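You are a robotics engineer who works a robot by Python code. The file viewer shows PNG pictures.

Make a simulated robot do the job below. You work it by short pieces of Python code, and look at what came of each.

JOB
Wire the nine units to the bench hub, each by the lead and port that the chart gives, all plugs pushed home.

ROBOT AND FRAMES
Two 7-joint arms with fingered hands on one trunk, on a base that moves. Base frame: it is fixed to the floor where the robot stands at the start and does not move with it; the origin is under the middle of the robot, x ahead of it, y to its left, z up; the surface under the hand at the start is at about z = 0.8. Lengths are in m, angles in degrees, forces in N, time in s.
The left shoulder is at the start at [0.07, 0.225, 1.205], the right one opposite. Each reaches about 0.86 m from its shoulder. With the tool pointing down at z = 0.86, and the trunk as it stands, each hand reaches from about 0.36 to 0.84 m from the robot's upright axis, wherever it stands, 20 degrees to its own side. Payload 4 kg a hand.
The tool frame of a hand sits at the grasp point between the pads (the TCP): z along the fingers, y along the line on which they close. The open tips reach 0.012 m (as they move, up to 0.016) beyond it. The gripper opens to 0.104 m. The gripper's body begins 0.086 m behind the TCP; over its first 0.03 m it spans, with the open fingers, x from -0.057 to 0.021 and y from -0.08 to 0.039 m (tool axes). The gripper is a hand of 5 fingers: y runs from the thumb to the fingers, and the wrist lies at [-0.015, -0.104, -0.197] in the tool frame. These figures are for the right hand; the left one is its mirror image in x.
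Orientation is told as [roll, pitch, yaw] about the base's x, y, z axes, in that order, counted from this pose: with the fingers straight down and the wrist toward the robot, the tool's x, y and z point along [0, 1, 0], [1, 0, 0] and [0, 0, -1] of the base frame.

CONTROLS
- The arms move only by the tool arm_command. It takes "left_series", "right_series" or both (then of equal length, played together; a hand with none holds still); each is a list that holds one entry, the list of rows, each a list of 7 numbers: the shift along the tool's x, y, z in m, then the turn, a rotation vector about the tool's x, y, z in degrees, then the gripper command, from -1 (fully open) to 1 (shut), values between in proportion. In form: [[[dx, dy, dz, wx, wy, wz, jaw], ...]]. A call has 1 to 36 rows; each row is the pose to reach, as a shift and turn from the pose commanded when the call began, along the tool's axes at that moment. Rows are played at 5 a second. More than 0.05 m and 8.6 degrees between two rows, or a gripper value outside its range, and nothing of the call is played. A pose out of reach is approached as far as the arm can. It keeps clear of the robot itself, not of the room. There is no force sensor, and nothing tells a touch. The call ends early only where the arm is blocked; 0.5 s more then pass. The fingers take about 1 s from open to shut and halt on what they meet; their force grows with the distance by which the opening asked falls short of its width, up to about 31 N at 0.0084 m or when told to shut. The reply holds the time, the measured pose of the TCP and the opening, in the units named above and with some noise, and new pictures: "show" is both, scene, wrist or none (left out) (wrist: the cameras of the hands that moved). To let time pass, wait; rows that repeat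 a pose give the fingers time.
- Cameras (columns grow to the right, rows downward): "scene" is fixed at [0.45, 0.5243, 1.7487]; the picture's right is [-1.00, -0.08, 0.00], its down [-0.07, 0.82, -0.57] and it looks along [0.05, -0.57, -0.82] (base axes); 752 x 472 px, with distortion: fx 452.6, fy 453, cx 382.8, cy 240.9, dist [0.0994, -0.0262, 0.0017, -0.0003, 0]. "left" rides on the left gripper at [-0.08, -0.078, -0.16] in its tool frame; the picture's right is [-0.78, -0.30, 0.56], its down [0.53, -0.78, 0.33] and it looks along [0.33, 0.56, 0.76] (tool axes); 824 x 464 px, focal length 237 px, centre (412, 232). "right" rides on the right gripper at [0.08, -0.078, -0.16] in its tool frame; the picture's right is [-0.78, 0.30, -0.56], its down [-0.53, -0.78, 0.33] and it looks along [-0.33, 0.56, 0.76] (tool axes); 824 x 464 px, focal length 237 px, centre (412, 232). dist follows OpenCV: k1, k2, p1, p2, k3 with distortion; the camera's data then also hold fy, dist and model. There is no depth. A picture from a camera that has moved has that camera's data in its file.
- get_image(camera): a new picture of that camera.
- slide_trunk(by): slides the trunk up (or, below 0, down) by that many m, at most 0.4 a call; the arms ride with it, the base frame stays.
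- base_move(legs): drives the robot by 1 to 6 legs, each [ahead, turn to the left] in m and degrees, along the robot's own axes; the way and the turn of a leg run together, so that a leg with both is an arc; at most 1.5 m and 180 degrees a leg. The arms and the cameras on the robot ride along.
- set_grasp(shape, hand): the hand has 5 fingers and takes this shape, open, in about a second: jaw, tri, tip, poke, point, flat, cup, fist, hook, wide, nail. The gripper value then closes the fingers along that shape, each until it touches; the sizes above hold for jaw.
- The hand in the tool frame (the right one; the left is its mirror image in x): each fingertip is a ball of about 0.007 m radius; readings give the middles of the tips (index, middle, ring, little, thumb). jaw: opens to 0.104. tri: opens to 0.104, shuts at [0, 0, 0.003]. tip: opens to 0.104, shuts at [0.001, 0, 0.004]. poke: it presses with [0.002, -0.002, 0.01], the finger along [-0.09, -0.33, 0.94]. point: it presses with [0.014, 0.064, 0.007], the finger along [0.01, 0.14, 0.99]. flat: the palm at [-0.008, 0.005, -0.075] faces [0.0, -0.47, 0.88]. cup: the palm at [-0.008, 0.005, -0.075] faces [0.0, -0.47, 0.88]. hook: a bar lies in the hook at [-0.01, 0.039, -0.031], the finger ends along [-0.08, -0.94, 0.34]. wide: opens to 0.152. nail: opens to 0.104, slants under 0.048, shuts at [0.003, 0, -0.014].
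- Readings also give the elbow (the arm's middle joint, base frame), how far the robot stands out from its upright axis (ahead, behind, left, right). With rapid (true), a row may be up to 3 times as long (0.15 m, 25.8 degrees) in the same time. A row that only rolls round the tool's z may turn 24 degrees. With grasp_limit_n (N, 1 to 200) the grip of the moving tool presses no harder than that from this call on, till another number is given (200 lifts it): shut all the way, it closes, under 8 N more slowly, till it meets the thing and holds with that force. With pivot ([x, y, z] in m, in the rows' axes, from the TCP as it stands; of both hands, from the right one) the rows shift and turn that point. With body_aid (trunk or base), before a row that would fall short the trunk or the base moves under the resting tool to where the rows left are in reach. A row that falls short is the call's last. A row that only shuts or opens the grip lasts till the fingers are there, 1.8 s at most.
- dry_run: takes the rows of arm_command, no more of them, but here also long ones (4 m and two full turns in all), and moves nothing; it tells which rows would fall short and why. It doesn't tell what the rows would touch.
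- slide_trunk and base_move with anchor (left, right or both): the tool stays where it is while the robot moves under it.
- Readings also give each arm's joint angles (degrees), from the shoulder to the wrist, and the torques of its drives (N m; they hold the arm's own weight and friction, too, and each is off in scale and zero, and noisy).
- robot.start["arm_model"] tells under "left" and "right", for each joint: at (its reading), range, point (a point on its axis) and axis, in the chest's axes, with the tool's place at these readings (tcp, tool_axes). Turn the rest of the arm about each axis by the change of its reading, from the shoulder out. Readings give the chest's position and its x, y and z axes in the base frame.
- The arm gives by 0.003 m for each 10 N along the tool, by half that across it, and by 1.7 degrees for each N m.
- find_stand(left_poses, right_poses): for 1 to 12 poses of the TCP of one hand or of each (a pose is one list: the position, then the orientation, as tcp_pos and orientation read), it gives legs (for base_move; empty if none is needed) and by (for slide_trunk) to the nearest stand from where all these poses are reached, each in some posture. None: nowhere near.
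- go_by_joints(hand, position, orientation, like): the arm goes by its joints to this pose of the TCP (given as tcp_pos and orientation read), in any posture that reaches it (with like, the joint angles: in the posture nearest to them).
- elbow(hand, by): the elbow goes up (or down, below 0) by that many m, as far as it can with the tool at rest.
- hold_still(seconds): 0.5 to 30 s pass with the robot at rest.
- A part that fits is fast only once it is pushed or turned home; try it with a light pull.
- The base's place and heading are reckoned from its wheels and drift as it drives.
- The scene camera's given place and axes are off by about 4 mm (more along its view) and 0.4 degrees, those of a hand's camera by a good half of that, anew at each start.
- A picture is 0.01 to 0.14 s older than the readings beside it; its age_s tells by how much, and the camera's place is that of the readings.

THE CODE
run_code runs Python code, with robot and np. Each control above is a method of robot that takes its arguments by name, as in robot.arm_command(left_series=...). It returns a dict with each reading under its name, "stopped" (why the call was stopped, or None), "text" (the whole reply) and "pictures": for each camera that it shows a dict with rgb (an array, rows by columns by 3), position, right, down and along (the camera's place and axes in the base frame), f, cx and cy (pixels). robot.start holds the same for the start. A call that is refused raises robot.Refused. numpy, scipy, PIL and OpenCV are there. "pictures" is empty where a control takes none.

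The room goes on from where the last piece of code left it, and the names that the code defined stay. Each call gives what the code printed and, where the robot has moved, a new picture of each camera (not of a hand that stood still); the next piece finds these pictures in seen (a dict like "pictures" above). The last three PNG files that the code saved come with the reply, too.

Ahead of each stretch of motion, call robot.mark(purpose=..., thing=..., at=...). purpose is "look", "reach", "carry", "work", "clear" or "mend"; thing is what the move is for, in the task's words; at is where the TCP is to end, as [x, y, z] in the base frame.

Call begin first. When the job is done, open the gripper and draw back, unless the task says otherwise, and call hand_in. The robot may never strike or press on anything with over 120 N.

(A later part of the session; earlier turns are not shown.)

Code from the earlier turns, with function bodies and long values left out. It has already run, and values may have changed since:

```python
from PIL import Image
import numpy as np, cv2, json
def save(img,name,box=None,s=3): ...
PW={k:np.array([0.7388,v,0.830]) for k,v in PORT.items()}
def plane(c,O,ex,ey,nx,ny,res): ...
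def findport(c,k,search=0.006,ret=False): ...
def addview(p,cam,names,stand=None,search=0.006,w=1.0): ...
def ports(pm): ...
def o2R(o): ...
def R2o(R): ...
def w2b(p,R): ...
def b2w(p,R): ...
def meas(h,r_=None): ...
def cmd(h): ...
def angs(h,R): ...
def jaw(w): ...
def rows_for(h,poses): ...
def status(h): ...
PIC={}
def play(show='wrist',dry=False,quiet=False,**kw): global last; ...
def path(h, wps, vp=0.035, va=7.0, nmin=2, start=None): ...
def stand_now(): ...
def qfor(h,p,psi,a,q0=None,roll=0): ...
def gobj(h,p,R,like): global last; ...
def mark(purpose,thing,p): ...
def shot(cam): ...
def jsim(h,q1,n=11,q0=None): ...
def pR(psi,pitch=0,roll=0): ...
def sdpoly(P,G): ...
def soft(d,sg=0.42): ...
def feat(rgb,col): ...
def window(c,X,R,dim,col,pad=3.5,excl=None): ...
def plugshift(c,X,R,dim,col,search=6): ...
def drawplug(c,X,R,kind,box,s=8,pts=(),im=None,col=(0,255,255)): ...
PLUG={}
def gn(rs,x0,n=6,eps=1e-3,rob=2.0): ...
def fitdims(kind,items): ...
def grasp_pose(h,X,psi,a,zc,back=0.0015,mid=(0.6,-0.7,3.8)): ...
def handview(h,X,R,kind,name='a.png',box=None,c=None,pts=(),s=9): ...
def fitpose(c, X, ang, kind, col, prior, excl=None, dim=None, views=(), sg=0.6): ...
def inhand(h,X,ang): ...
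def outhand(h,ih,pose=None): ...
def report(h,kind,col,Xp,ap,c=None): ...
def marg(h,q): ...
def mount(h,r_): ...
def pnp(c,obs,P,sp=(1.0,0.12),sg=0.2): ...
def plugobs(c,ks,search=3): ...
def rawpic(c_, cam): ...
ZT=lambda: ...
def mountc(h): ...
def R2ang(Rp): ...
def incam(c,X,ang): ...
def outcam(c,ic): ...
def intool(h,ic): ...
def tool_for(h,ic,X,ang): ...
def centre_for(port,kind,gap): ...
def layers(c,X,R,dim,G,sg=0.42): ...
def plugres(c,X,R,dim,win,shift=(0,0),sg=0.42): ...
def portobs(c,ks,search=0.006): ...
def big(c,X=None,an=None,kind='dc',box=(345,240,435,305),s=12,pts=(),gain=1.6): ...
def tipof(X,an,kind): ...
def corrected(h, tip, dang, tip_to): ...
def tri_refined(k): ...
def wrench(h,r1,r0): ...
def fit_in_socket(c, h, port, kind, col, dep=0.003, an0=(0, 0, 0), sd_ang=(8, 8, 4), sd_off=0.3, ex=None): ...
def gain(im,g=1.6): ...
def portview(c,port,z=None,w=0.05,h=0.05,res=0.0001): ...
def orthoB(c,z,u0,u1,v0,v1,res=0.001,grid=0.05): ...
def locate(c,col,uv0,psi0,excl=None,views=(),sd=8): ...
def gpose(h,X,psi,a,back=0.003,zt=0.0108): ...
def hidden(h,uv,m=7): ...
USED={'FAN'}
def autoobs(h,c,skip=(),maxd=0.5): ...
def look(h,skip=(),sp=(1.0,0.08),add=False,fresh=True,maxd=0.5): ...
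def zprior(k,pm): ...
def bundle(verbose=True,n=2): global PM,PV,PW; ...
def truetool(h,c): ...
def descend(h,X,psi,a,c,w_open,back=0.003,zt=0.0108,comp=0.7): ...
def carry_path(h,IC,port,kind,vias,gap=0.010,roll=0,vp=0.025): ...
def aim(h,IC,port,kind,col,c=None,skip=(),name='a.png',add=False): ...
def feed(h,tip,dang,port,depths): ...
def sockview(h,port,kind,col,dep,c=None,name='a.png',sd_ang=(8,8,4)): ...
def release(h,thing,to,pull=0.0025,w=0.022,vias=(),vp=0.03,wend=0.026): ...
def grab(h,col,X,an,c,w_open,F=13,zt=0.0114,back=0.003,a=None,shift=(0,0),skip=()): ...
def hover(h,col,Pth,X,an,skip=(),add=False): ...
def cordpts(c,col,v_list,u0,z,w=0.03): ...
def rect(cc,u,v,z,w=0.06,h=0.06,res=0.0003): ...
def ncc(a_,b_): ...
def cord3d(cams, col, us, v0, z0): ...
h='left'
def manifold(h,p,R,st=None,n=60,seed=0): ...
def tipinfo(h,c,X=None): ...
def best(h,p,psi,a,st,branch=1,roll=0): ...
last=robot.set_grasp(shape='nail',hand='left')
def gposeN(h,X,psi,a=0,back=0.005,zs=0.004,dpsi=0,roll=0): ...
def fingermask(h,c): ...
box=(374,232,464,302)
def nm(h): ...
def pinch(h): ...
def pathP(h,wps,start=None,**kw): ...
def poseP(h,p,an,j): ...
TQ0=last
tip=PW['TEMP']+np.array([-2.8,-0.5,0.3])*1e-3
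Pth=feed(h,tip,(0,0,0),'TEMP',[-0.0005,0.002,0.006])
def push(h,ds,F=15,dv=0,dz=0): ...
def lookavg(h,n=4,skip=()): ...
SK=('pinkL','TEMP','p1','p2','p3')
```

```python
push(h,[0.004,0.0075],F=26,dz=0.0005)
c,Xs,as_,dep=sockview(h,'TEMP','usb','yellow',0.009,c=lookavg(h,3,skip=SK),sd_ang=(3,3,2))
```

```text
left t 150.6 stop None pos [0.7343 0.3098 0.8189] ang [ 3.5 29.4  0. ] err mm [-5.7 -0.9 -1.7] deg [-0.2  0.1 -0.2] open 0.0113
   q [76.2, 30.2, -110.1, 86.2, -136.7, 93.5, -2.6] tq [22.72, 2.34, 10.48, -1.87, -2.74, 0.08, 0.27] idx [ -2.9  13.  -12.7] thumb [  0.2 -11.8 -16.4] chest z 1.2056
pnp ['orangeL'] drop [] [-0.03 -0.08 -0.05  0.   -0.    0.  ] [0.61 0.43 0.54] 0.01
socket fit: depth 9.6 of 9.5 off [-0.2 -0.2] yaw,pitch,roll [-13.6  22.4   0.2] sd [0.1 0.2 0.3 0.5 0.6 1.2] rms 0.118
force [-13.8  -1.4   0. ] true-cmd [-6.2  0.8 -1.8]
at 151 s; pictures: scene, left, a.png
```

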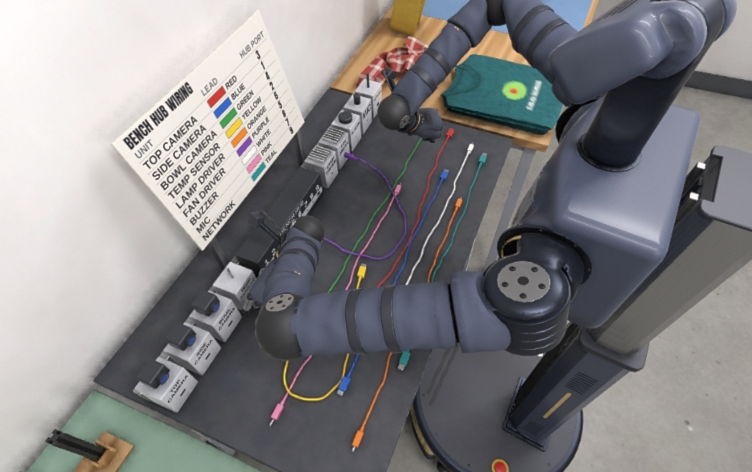

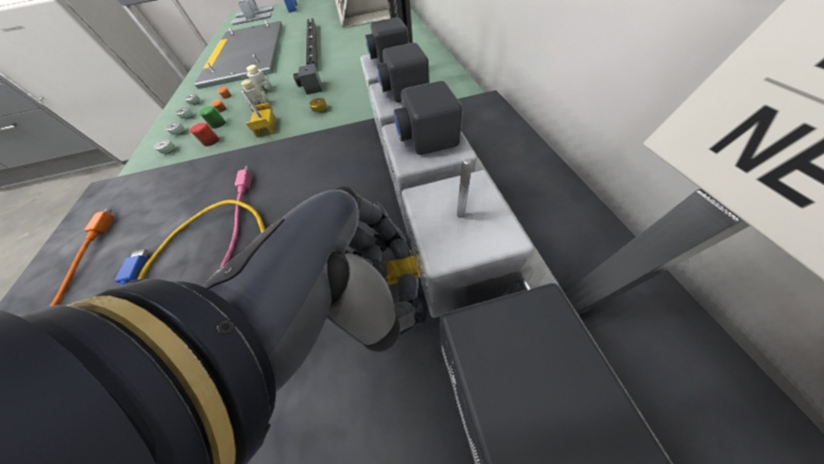

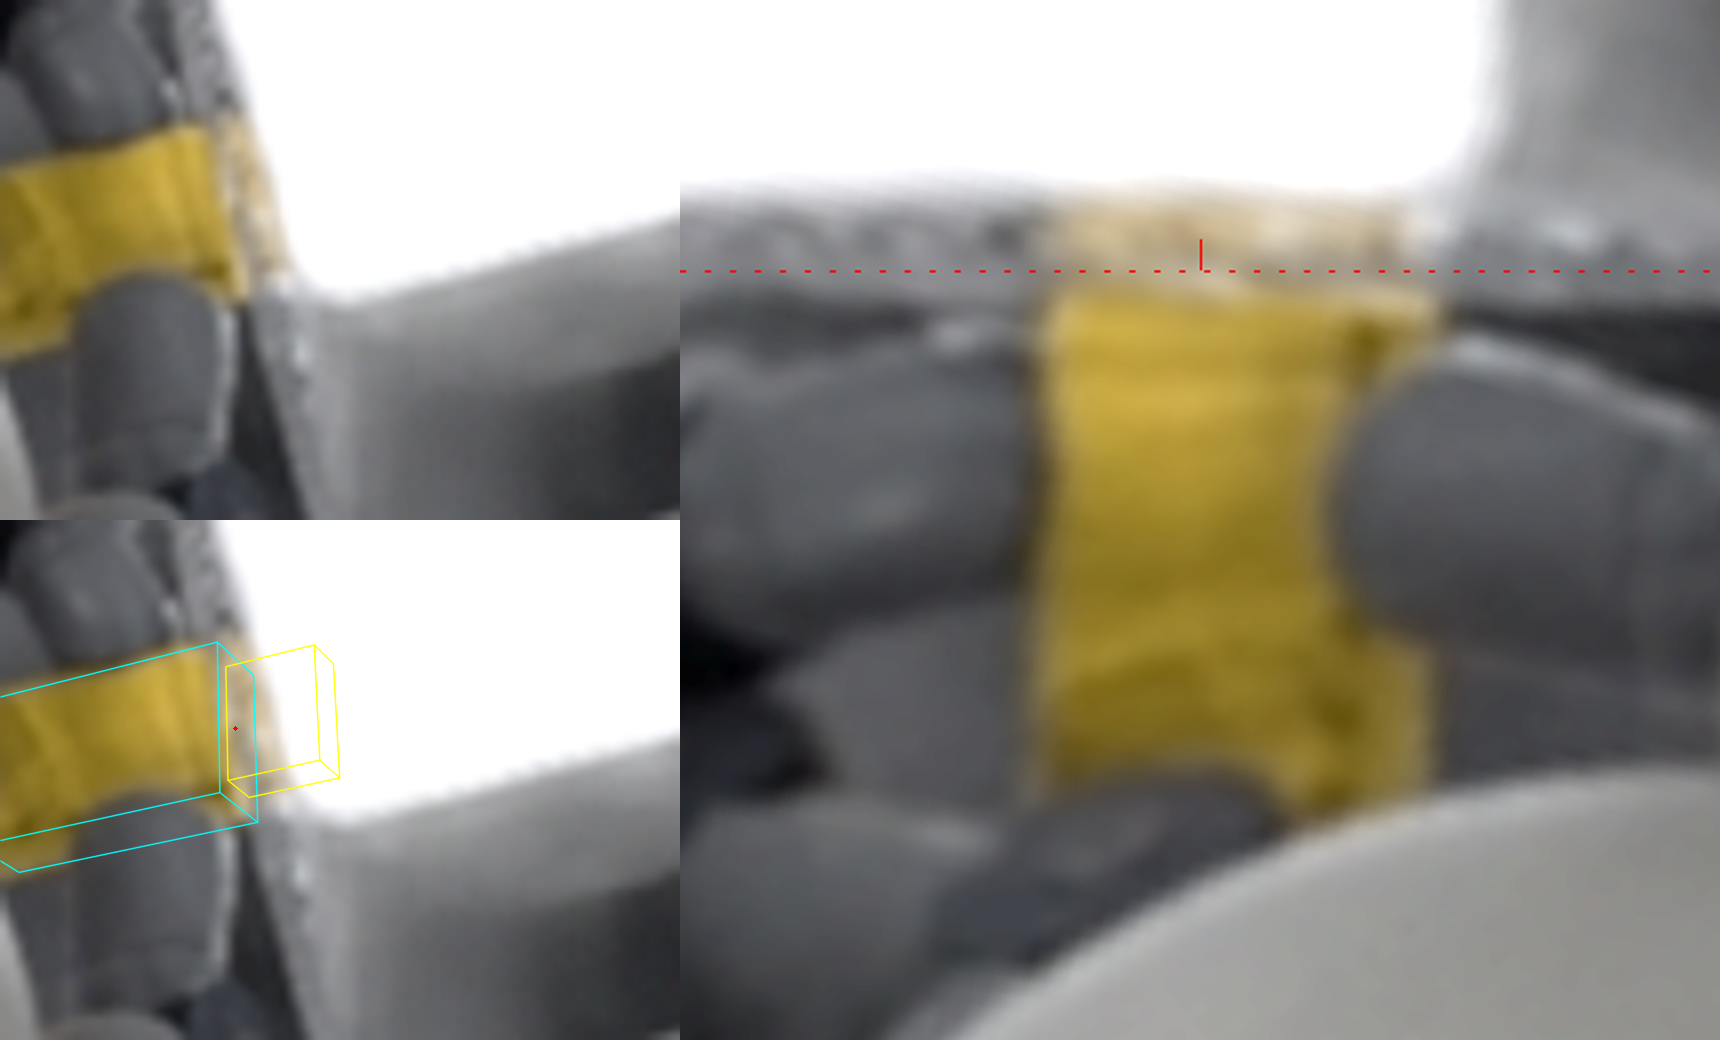

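```python
pv0=portview(c,'TEMP')
push(h,[0.003],F=31)
c=lookavg(h,3,skip=SK); print('force',wrench(h,last,TQ0)[0],'true-cmd',np.round((truetool(h,c)[0]-cmd(h)[0])*1e3,1))
save(np.hstack([pv0,portview(c,'TEMP')]),'a.png',s=1.8)
```

```text
left t 151.1 stop None pos [0.7344 0.3099 0.8197] ang [ 3.7 29.5  0. ] err mm [-8.6 -0.7 -0.9] deg [-0.1  0.  -0. ] open 0.011
   q [76.2, 30.0, -110.0, 85.7, -136.5, 93.4, -2.8] tq [24.7, 3.15, 11.84, -2.35, -3.29, 0.05, 0.35] idx [ -2.9  13.  -12.7] thumb [  0.5 -11.9 -17.1] chest z 1.2056
pnp ['orangeL'] drop [] [-0.11  0.1  -0.15 -0.   -0.01 -0.01] [0.61 0.43 0.54] 0.01
force [-15.7  -1.3  -2.1] true-cmd [-8.   0.3 -1.6]
at 151 s; pictures: scene, a.png
```

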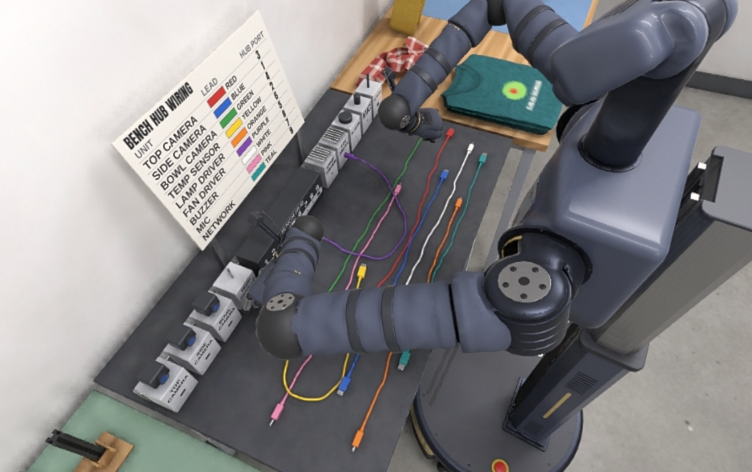

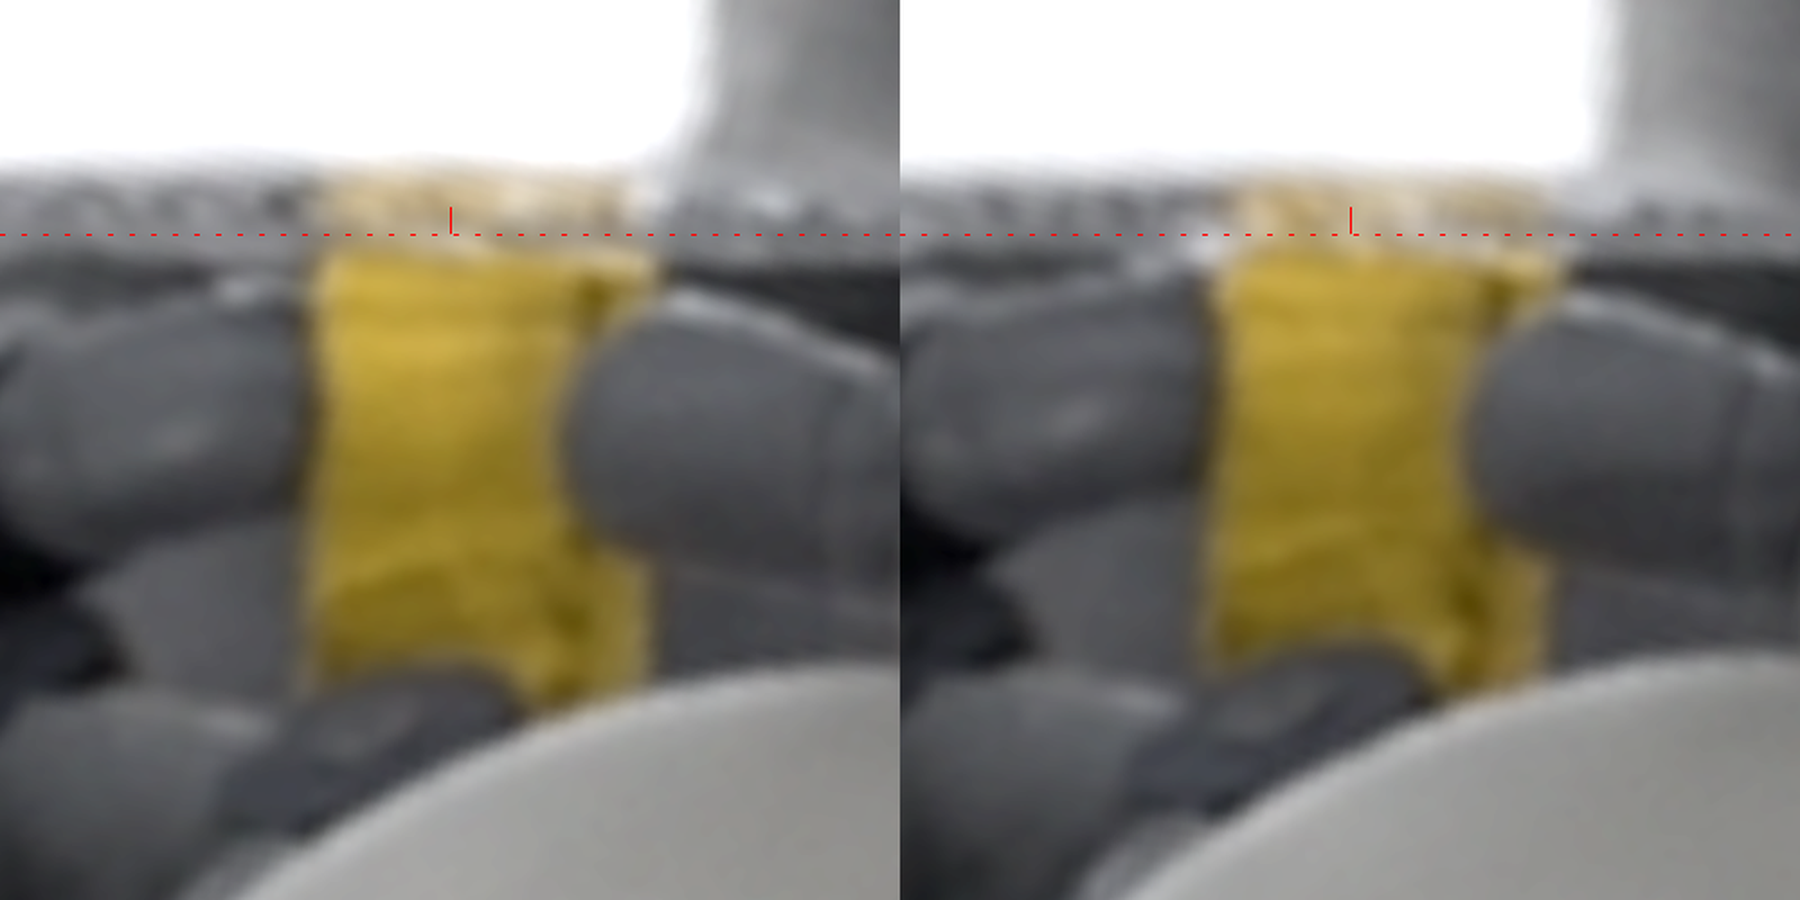

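```python
p0,R0=cmd(h)
play(left=[(p0-[0.007,0,0],R0,1),(p0-[0.0125,0,0],R0,1)],grasp_limit_n=20)
c=lookavg(h,3,skip=SK); print('force',wrench(h,last,TQ0)[0],'true-cmd',np.round((truetool(h,c)[0]-cmd(h)[0])*1e3,1))
save(np.hstack([pv0,portview(c,'TEMP')]),'a.png',s=1.6)
USED.add('TEMP'); PLUG['pinkL']['moved']=True
cs=shot('scene'); XR,anR=locate(cs,'yellow',(0.54,0.145),-82)
print(cordpts(cs,'pink',[0.11,0.13,0.15,0.17,0.19],0.56,0.803))
save(orthoB(cs,0.804,0.44,0.64,0.0,0.3,res=0.0003),'b.png',s=1)
```

```text
left t 152.0 stop None pos [0.7338 0.3104 0.8194] ang [ 3.5 29.7  0. ] err mm [ 3.3 -0.3 -1.2] deg [-0.1 -0.2 -0.2] open 0.0099
   q [76.3, 30.7, -110.1, 87.5, -137.1, 94.1, -1.9] tq [17.32, 3.44, 7.14, 3.34, -0.16, 1.41, -0.16] idx [ -2.9  13.  -12.7] thumb [ -0.8 -11.2 -16.4] chest z 1.2064
pnp ['orangeL'] drop [] [-0.37 -0.77 -0.53  0.03 -0.04  0.03] [0.62 0.44 0.55] 0.05
force [ 4.4 -0.6 -2.7] true-cmd [ 2.2  0.4 -1. ]
yellow [0.5382 0.1468 0.8051] -77.9 [0.41 0.19 0.85] 0.05
[(0.11, np.float64(0.5639), 34), (0.13, np.float64(0.5622), 35), (0.15, np.float64(0.5597), 34), (0.17, np.float64(0.5548), 37), (0.19, np.float64(0.5522), 39)]
at 152 s; pictures: scene, a.png, b.png
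```

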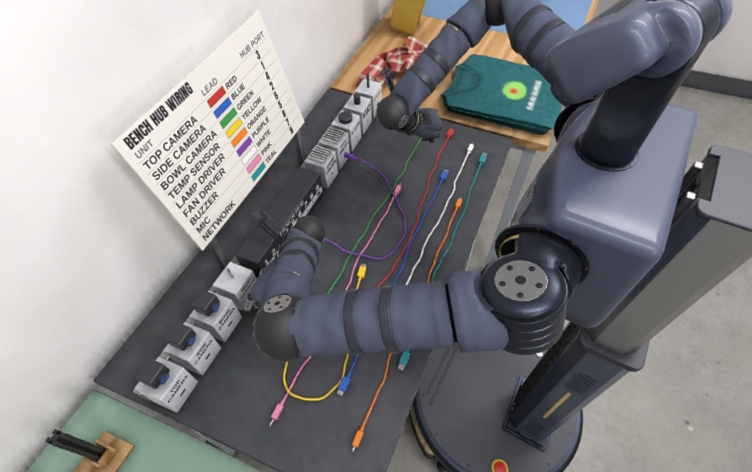

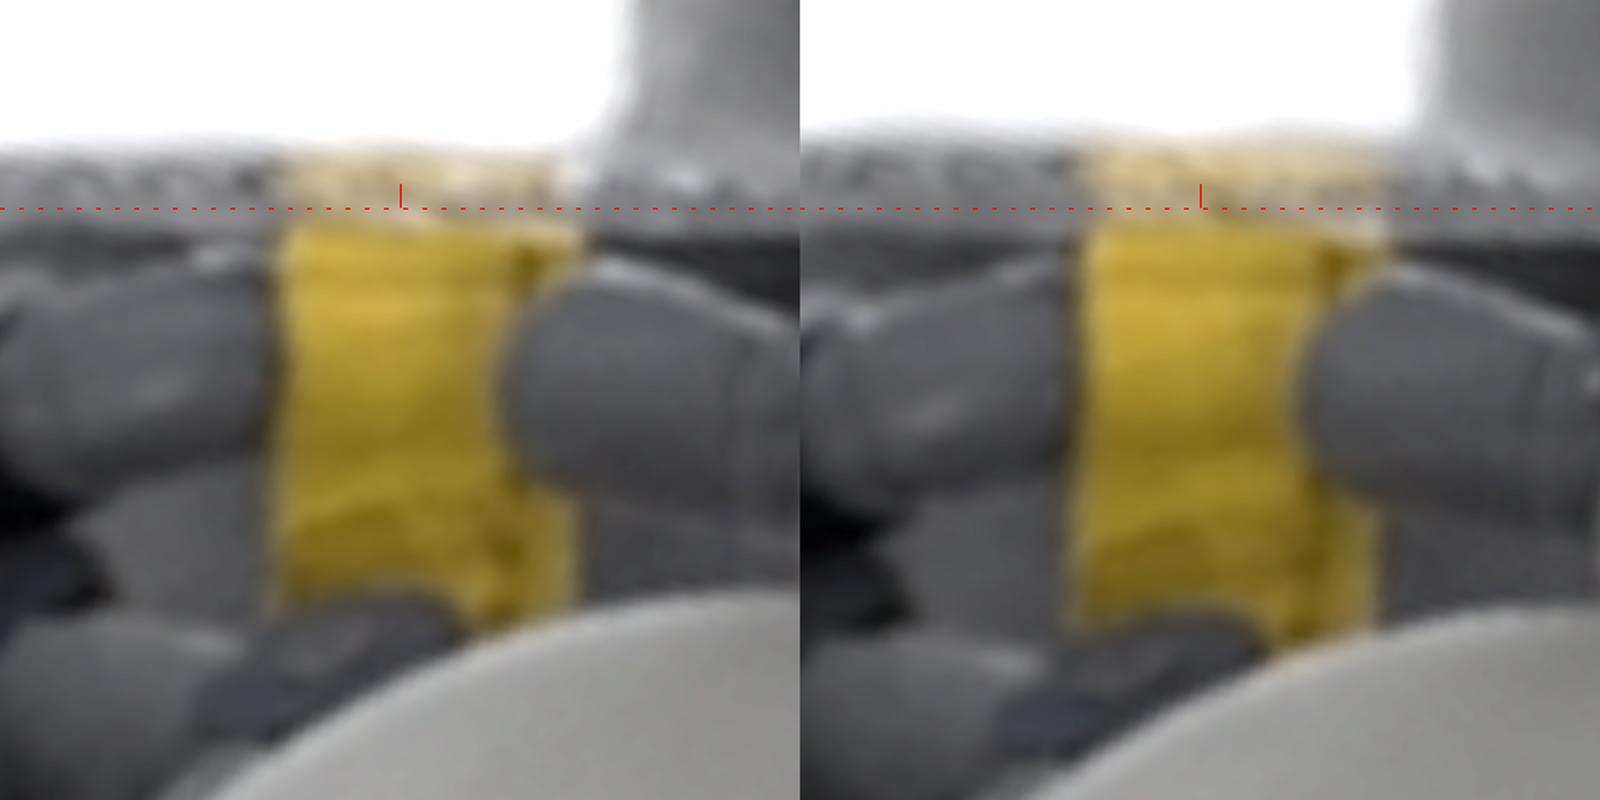

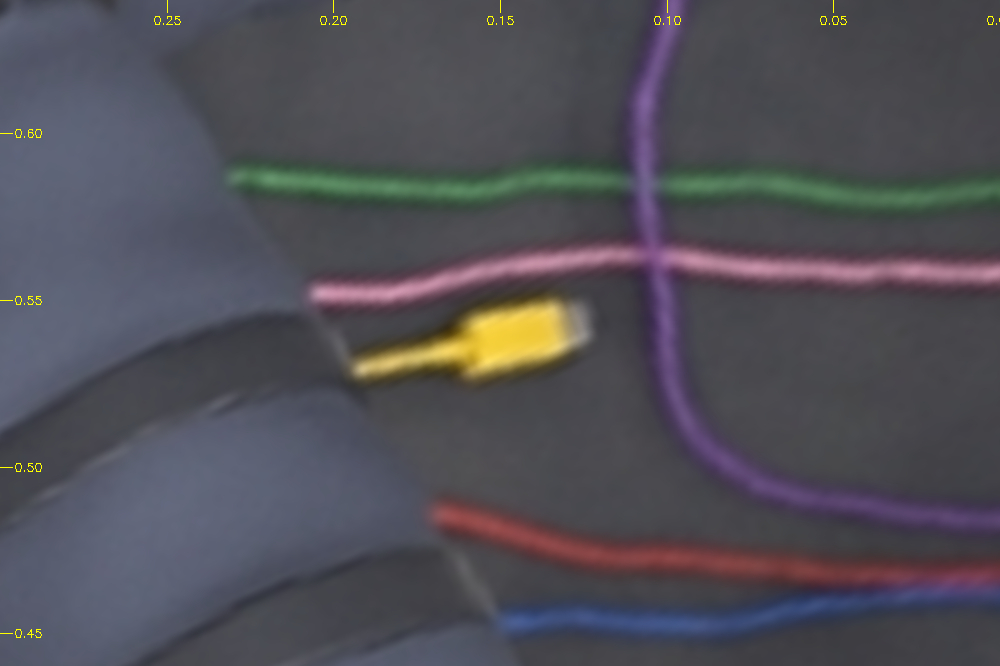

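```python
def releaseN(h,thing,wps,w=0.026,vp=0.035,va=8,relax=0.003):
    p0,R0=cmd(h); a0=tuple(angs(h,R0)); s=(p0+[relax,0,0],R0,jaw(w)); P0=s[0]+R0@nm(h)
    mark('clear',thing,wps[-1][0])
    return [s]+pathP(h,[(P0+[-0.010,0,0.022],a0,jaw(w))]+list(wps),start=s,vp=vp,va=va)
def pinchat(X,psi,back=0.005,z=0.8051,side=0): return np.array([X[0],X[1],z])-back*pR(psi)[:,0]+side*pR(psi)[:,1]
Pg=pinchat(XR,anR[0],0.005,side=-0.002); aR=(anR[0]+1,6,0); w=jaw(0.024)
Pth=releaseN(h,'yellow plug',[(np.array([0.63,0.25,0.865]),(-35,20,0),w),(Pg+[0,0,0.028],aR,w)],relax=0.002)
d=play(left=Pth+[poseP(h,Pg,aR,w)],dry=True)
if 'every row' in d['text']:
    play(left=Pth); mark('reach','yellow plug',Pg)
    c=look(h,add=True); XR,anR=locate(c,'yellow',XR[:2],anR[0],fingermask(h,c)); tipinfo(h,c); print('true-cmd',np.round((truetool(h,c)[0]-cmd(h)[0])*1e3,1))
    Image.fromarray(big(c,XR,anR,'usb',box=(359,215,484,325),s=8)).save('a.png')
    save(portview(c,'TEMP'),'b.png',s=1.6)
```

```text
18 rows: every row is in reach
left fingertips at the last pose, as now bent (base frame): [[0.57, -0.027, 0.804], [0.556, -0.01, 0.848], [0.556, 0.008, 0.854], [0.556, 0.02, 0.856], [0.545, -0.022, 0.807]]
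left t 155.8 stop None pos [0.5336 0.1523 0.8174] ang [-77.1   5.9   0. ] err mm [-1.4  0.1 -1.1] deg [ 0.1  0.  -0.2] open 0.0246
   q [84.8, 25.3, -126.9, 125.5, -151.3, 84.0, -41.0] tq [14.64, 1.03, 7.07, 4.14, -0.59, 0.62, -0.04] idx [ -1.7  18.7 -13.4] thumb [ -2.  -20.3 -16. ] chest z 1.2033
pnp ['p1', 'p2', 'p3', 'p4', 'p6', 'p7', 'p8', 'p9', 'BOWL'] drop [] [ 0.38 -0.39  0.86 -0.02  0.01 -0.04] [0.38 0.38 0.26] 0.05
yellow [0.5376 0.1474 0.8051] -78.4 [0.08 0.04 0.29] 0.053
tips [0.5524 0.1567 0.8304] [0.5144 0.148  0.833 ] dist 39.1 
true-cmd [-0.9  0.7 -1.6]
at 156 s; pictures: scene, left, a.png, b.png
```

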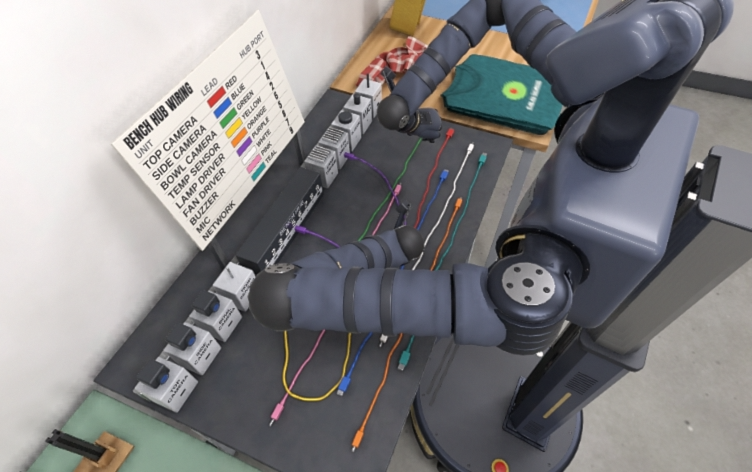

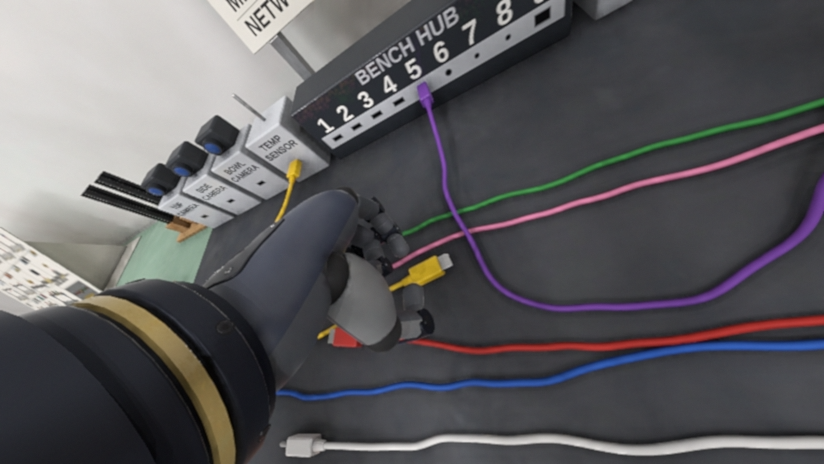

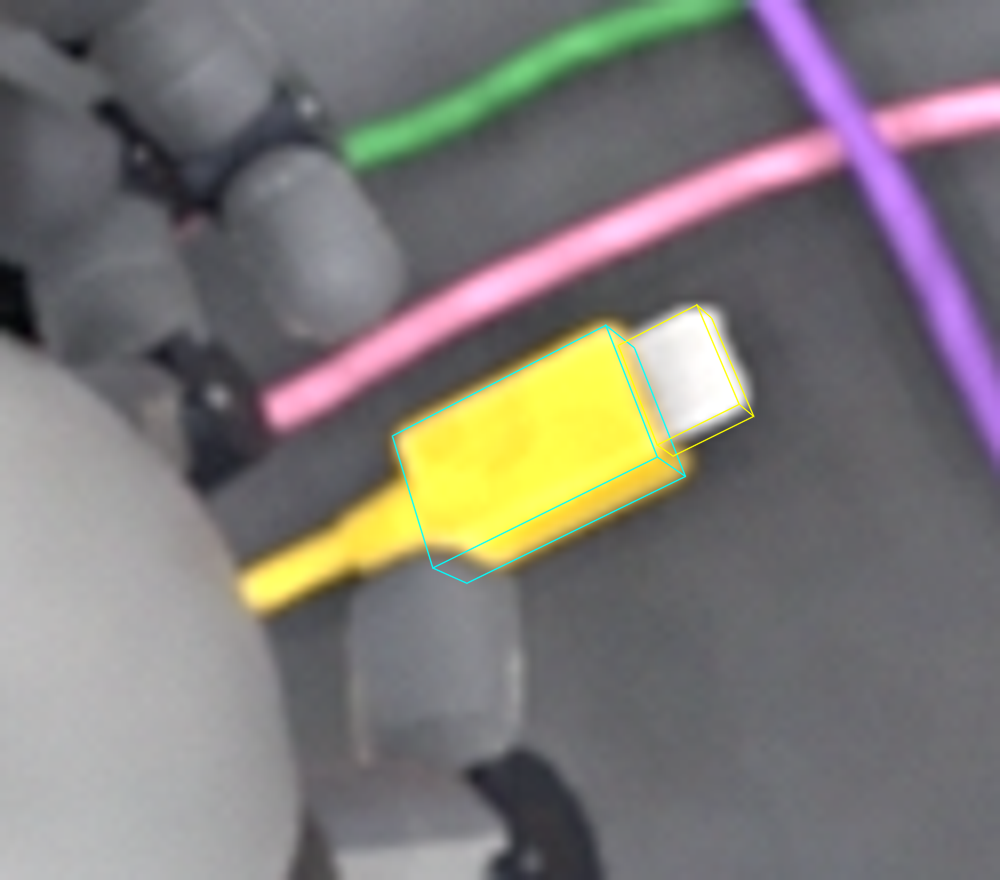

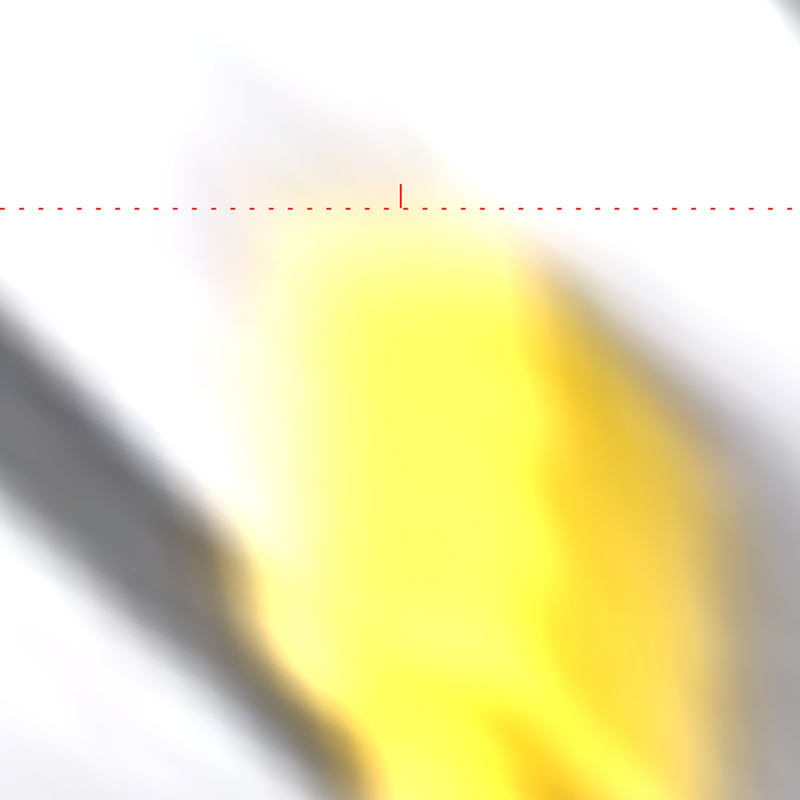

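```python
TQ0=last; P0=pinch(h); Pd=np.array([P0[0],P0[1],0.8058]); n_=pR(anR[0])[:,1]; Pe=Pd-0.003*n_
Pth=pathP(h,[(Pd+[0,0,0.003],aR,w)],vp=0.014)+[poseP(h,Pd,aR,w),poseP(h,Pe,aR,w),poseP(h,Pe,aR,1.0)]
play(left=Pth,grasp_limit_n=10)
print('force',wrench(h,last,TQ0)[0]); c=look(h); c,o=report(h,'usb','yellow',XR-0.003*n_,anR,c); tipinfo(h,c,o[0][0])
Image.fromarray(np.vstack([big(c,box=box,s=10),big(c,*o[0],'usb',box=box,s=10)])).save('a.png')
```

```text
left t 158.2 stop None pos [0.5337 0.1506 0.7933] ang [-76.9   6.2   0.4] err mm [ 1.6 -0.9  2.1] deg [-0.1 -0.4  0. ] open 0.0143
   q [81.6, 24.0, -128.2, 122.3, -154.6, 83.3, -39.7] tq [12.49, 0.69, 5.59, 6.15, 0.0, -0.31, -0.17] idx [ -3.4  13.3 -13.7] thumb [ -1.8 -14.  -15.1] chest z 1.2033
force [4.7 0.9 2.2]
pnp ['p1', 'p2', 'p3', 'p4', 'p6', 'p7', 'p8', 'BOWL', 'SIDE'] drop [] [-0.26 -0.07  1.54 -0.02  0.03 -0.03] [0.34 0.38 0.27] 0.02
pred [0.5346 0.1468 0.8051] [-78.4   0.    0. ]
   [0.5331 0.1455 0.8051] [-79.2, -0.0, 0.0] [0.1 0.  0.  0.3 0.  0. ] 0.061
   [0.5345 0.1473 0.8018] [-78.4, -1.9, 0.0] [0.1 0.  0.1 0.  0.5 0. ] 0.059
   [0.5354 0.1485 0.7997] [-77.3, -3.6, -2.1] [0.3 0.5 0.8 0.5 0.9 1.4] 0.058
tips [0.5468 0.1519 0.8067] [0.5199 0.1474 0.8077] dist 27.4 above plug centre 1.6 2.7
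at 158 s; pictures: scene, left, a.png
```

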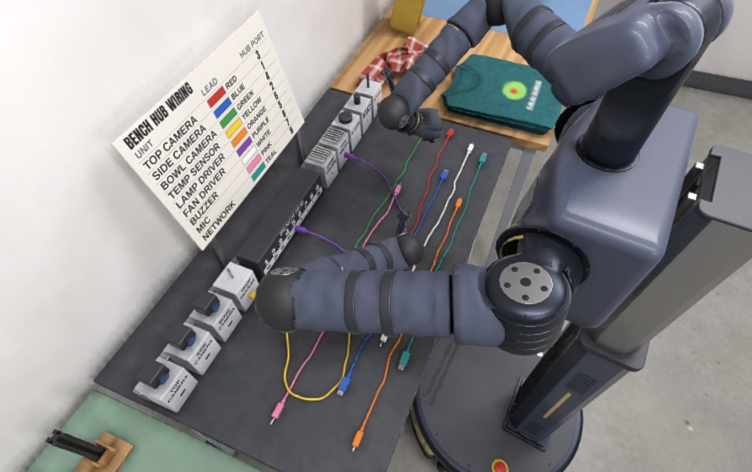

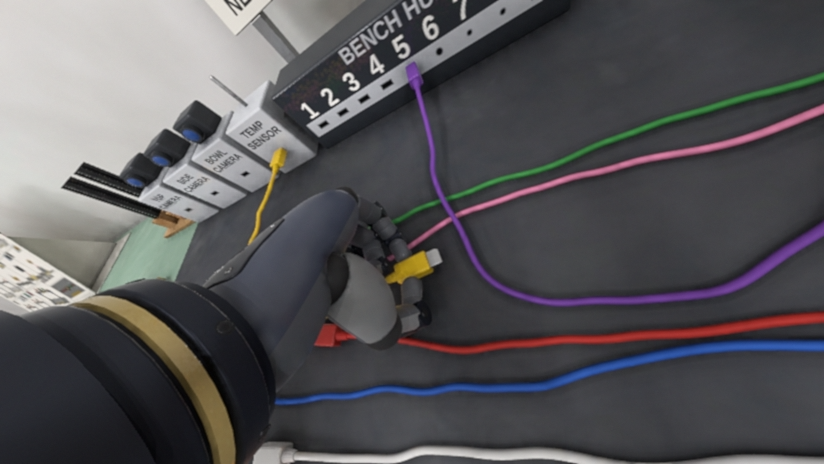

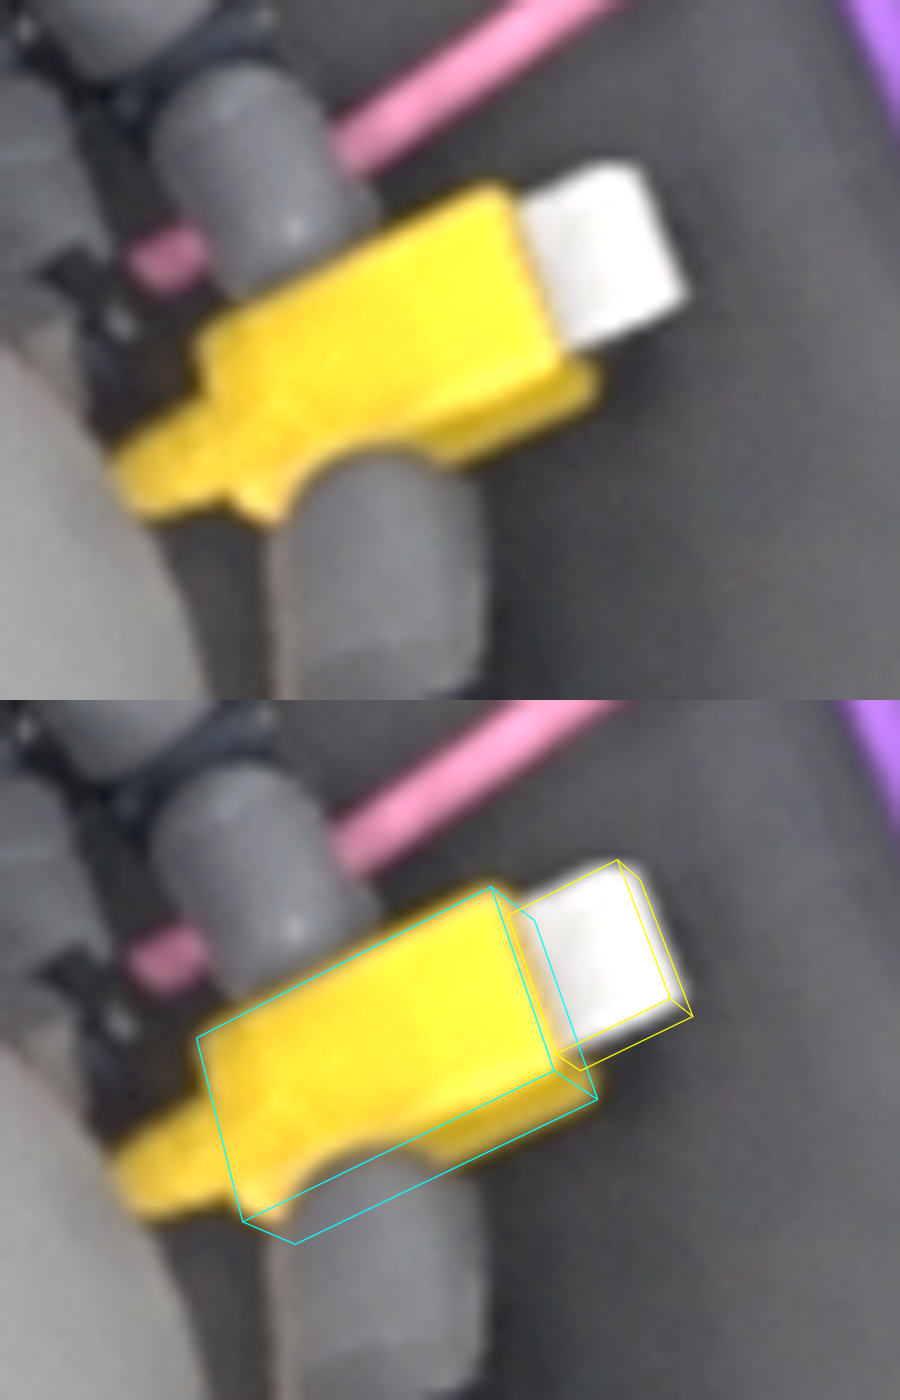

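```python
mark('carry','yellow plug',PW['p2']-[0.03,0,0.012])
P0=pinch(h); P1=np.array([0.672,0.200,0.8050]); aN=(-6,30,0)
Pth=pathP(h,[(P0+[0,0,0.022],(aR[0]+3,6,0),1),(np.array([0.605,0.178,0.838]),(-38,12,0),1),(P1+[-0.004,0,0.012],(-10,24,0),1),(P1,aN,1)],vp=0.03,va=8)
P2=P1-0.002*pR(-6)[:,0]
Pth+=[poseP(h,P1,aN,jaw(0.0175)),poseP(h,P2,aN,jaw(0.0175)),poseP(h,P2,aN,1)]
d=play(left=Pth+[poseP(h,[0.70,0.203,0.834],(3,30,0),1),poseP(h,[0.74,0.203,0.834],(3,30,0),1)][:0],dry=True)
d2=play(left=Pth[:-3]+pathP(h,[(np.array([0.70,0.203,0.834]),(3,30,0),1),(np.array([0.74,0.203,0.834]),(3,30,0),1)],start=Pth[-4]),dry=True)
if 'every row' in d['text'] and 'every row' in d2['text']:
    play(left=Pth,grasp_limit_n=12)
    c=look(h,add=True); Xp=P1+0.005*pR(-8)[:,0]; Xp[2]=0.8051
    c,o=report(h,'usb','yellow',Xp,(-9,0,0),c); tipinfo(h,c,o[0][0]); print('true-cmd',np.round((truetool(h,c)[0]-cmd(h)[0])*1e3,1))
    Image.fromarray(np.vstack([big(c,box=box,s=10),big(c,*o[0],'usb',box=box,s=10)])).save('a.png')
    IC=incam(c,*o[0]); print(np.round(intool(h,IC)[0]*1e3,1))
```

```text
16 rows: every row is in reach
left fingertips at the last pose, as now bent (base frame): [[0.707, -0.009, 0.805], [0.675, -0.014, 0.829], [0.657, -0.009, 0.827], [0.644, -0.005, 0.827], [0.694, -0.034, 0.805]]
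17 rows: every row is in reach
left fingertips at the last pose, as now bent (base frame): [[0.772, -0.028, 0.834], [0.742, -0.037, 0.858], [0.723, -0.035, 0.856], [0.71, -0.033, 0.856], [0.763, -0.054, 0.834]]
left t 162.3 stop None pos [0.6751 0.1982 0.794 ] ang [-5.8 30.2  0.1] err mm [ 0.  -1.5  2.7] deg [ 0.1 -0.2  0.2] open 0.0122
   q [73.4, 18.3, -113.7, 91.4, -138.7, 98.6, 5.9] tq [13.31, 1.63, 5.41, 4.42, 0.13, 0.24, -0.25] idx [ -3.4  13.3 -13.7] thumb [ -3.1 -14.3 -15.3] chest z 1.2035
pnp ['p1', 'p2', 'p3', 'p4', 'p6', 'BOWL', 'SIDE', 'TOP', 'blueL', 'orangeL'] drop [] [ 0.02 -0.19  0.11 -0.06 -0.07 -0.04] [0.14 0.14 0.08] 0.18
pred [0.677  0.1993 0.8051] [-9  0  0]
   [0.6752 0.1985 0.8051] [-10.5, 0.0, -0.0] [0.  0.1 0.  0.3 0.  0. ] 0.061
   [0.6755 0.1995 0.8027] [-9.0, -0.6, -0.0] [0.1 0.  0.1 0.  0.7 0. ] 0.067
   [0.6753 0.1981 0.8058] [-11.9, 3.6, -5.1] [0.1 0.5 1.  0.4 1.  1.1] 0.056
tips [0.6727 0.2136 0.8074] [0.6689 0.1862 0.8086] dist 27.6 above plug centre 2.3 3.5
true-cmd [0.2 0.3 2.5]
[-5.7 -1.5 -9.7]
at 162 s; pictures: scene, left, a.png
```

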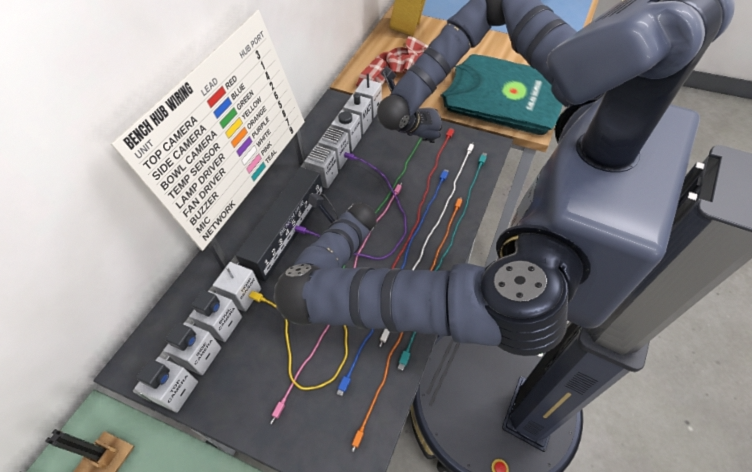

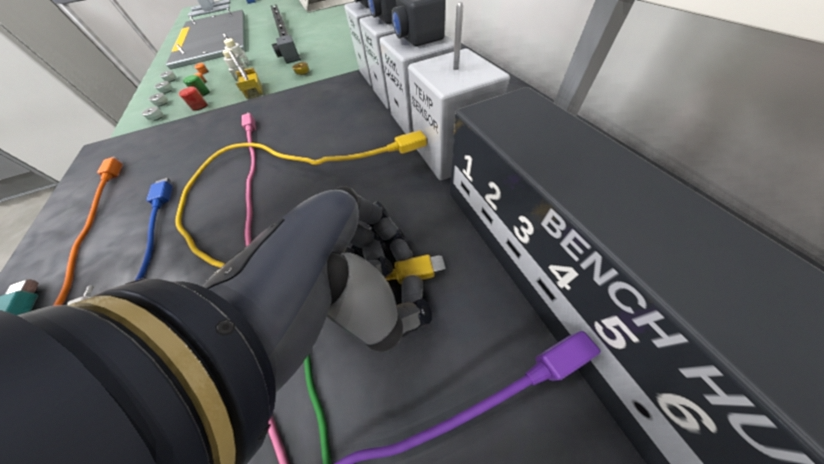

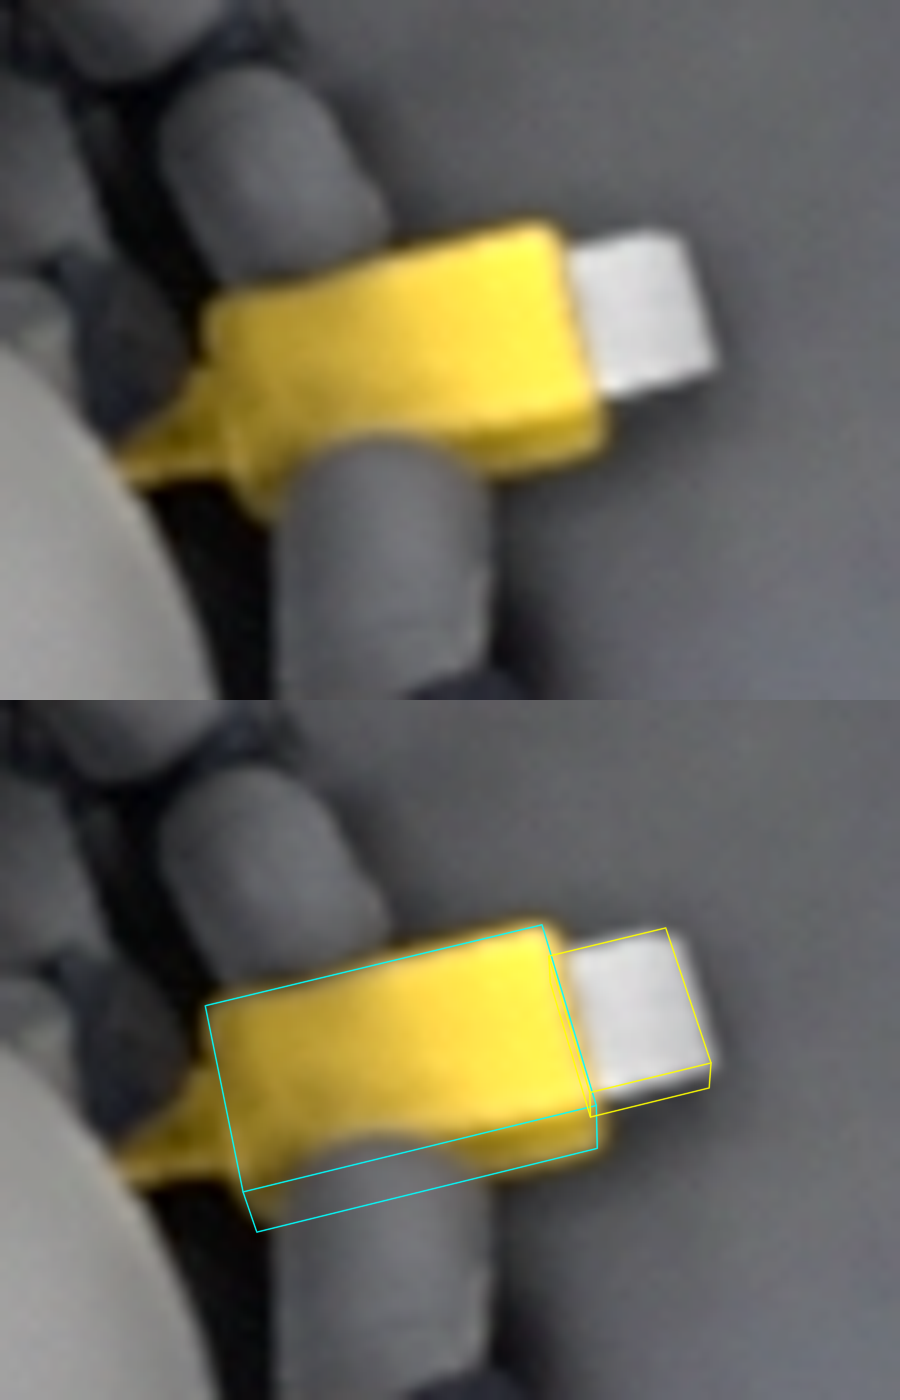

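```python
p0,R0=cmd(h)
Pth,d=carry_path(h,IC,'p2','usb',[(p0+[0,0,0.012],(-5,30,0))],gap=0.006,vp=0.018)
if 'every row' in d['text']:
    play(left=Pth); c,o=aim(h,IC,'p2','usb','yellow',c=lookavg(h,3,skip=('p1','p2','p3','p4','p6')))
```

```text
7 rows: every row is in reach
left fingertips at the last pose, as now bent (base frame): [[0.762, -0.023, 0.834], [0.732, -0.033, 0.858], [0.713, -0.032, 0.857], [0.701, -0.03, 0.857], [0.756, -0.049, 0.835]]
[0.7089 0.2046 0.8199] [ 4.7 30.1  0.1]
left t 163.9 stop None pos [0.7079 0.2048 0.8202] ang [ 4.6 30.1  0.2] err mm [-1.   0.1  0.3] deg [ 0.2 -0.  -0.1] open 0.011
   q [77.1, 14.8, -112.0, 82.1, -129.3, 100.3, 6.5] tq [18.87, 0.61, 7.5, 2.79, -0.67, 0.87, 0.0] idx [ -3.2  13.5 -13.7] thumb [ -3.1 -14.3 -15.3] chest z 1.2028
pnp ['BOWL', 'SIDE', 'blueL', 'tealL'] drop [] [ 1.23  0.64 -0.03 -0.06 -0.    0.12] [0.34 0.36 0.29] 0.14
  tip-port [-7.4 -0.6 -0.4] ang [-0.2, -0.2, 0.0] shift [-0.  -0.1 -0. ] 0.061
  tip-port [-7.6 -2.   3.3] ang [-4.4, 10.3, -3.1] shift [ 0.2  0.1 -0.5] 0.049
  pred tip-port [-7.4 -0.5 -0.4] [-0.2, -0.2, 0.0] true-cmd [-1.4 -0.4 -0.3]
at 164 s; pictures: scene, left, a.png
```

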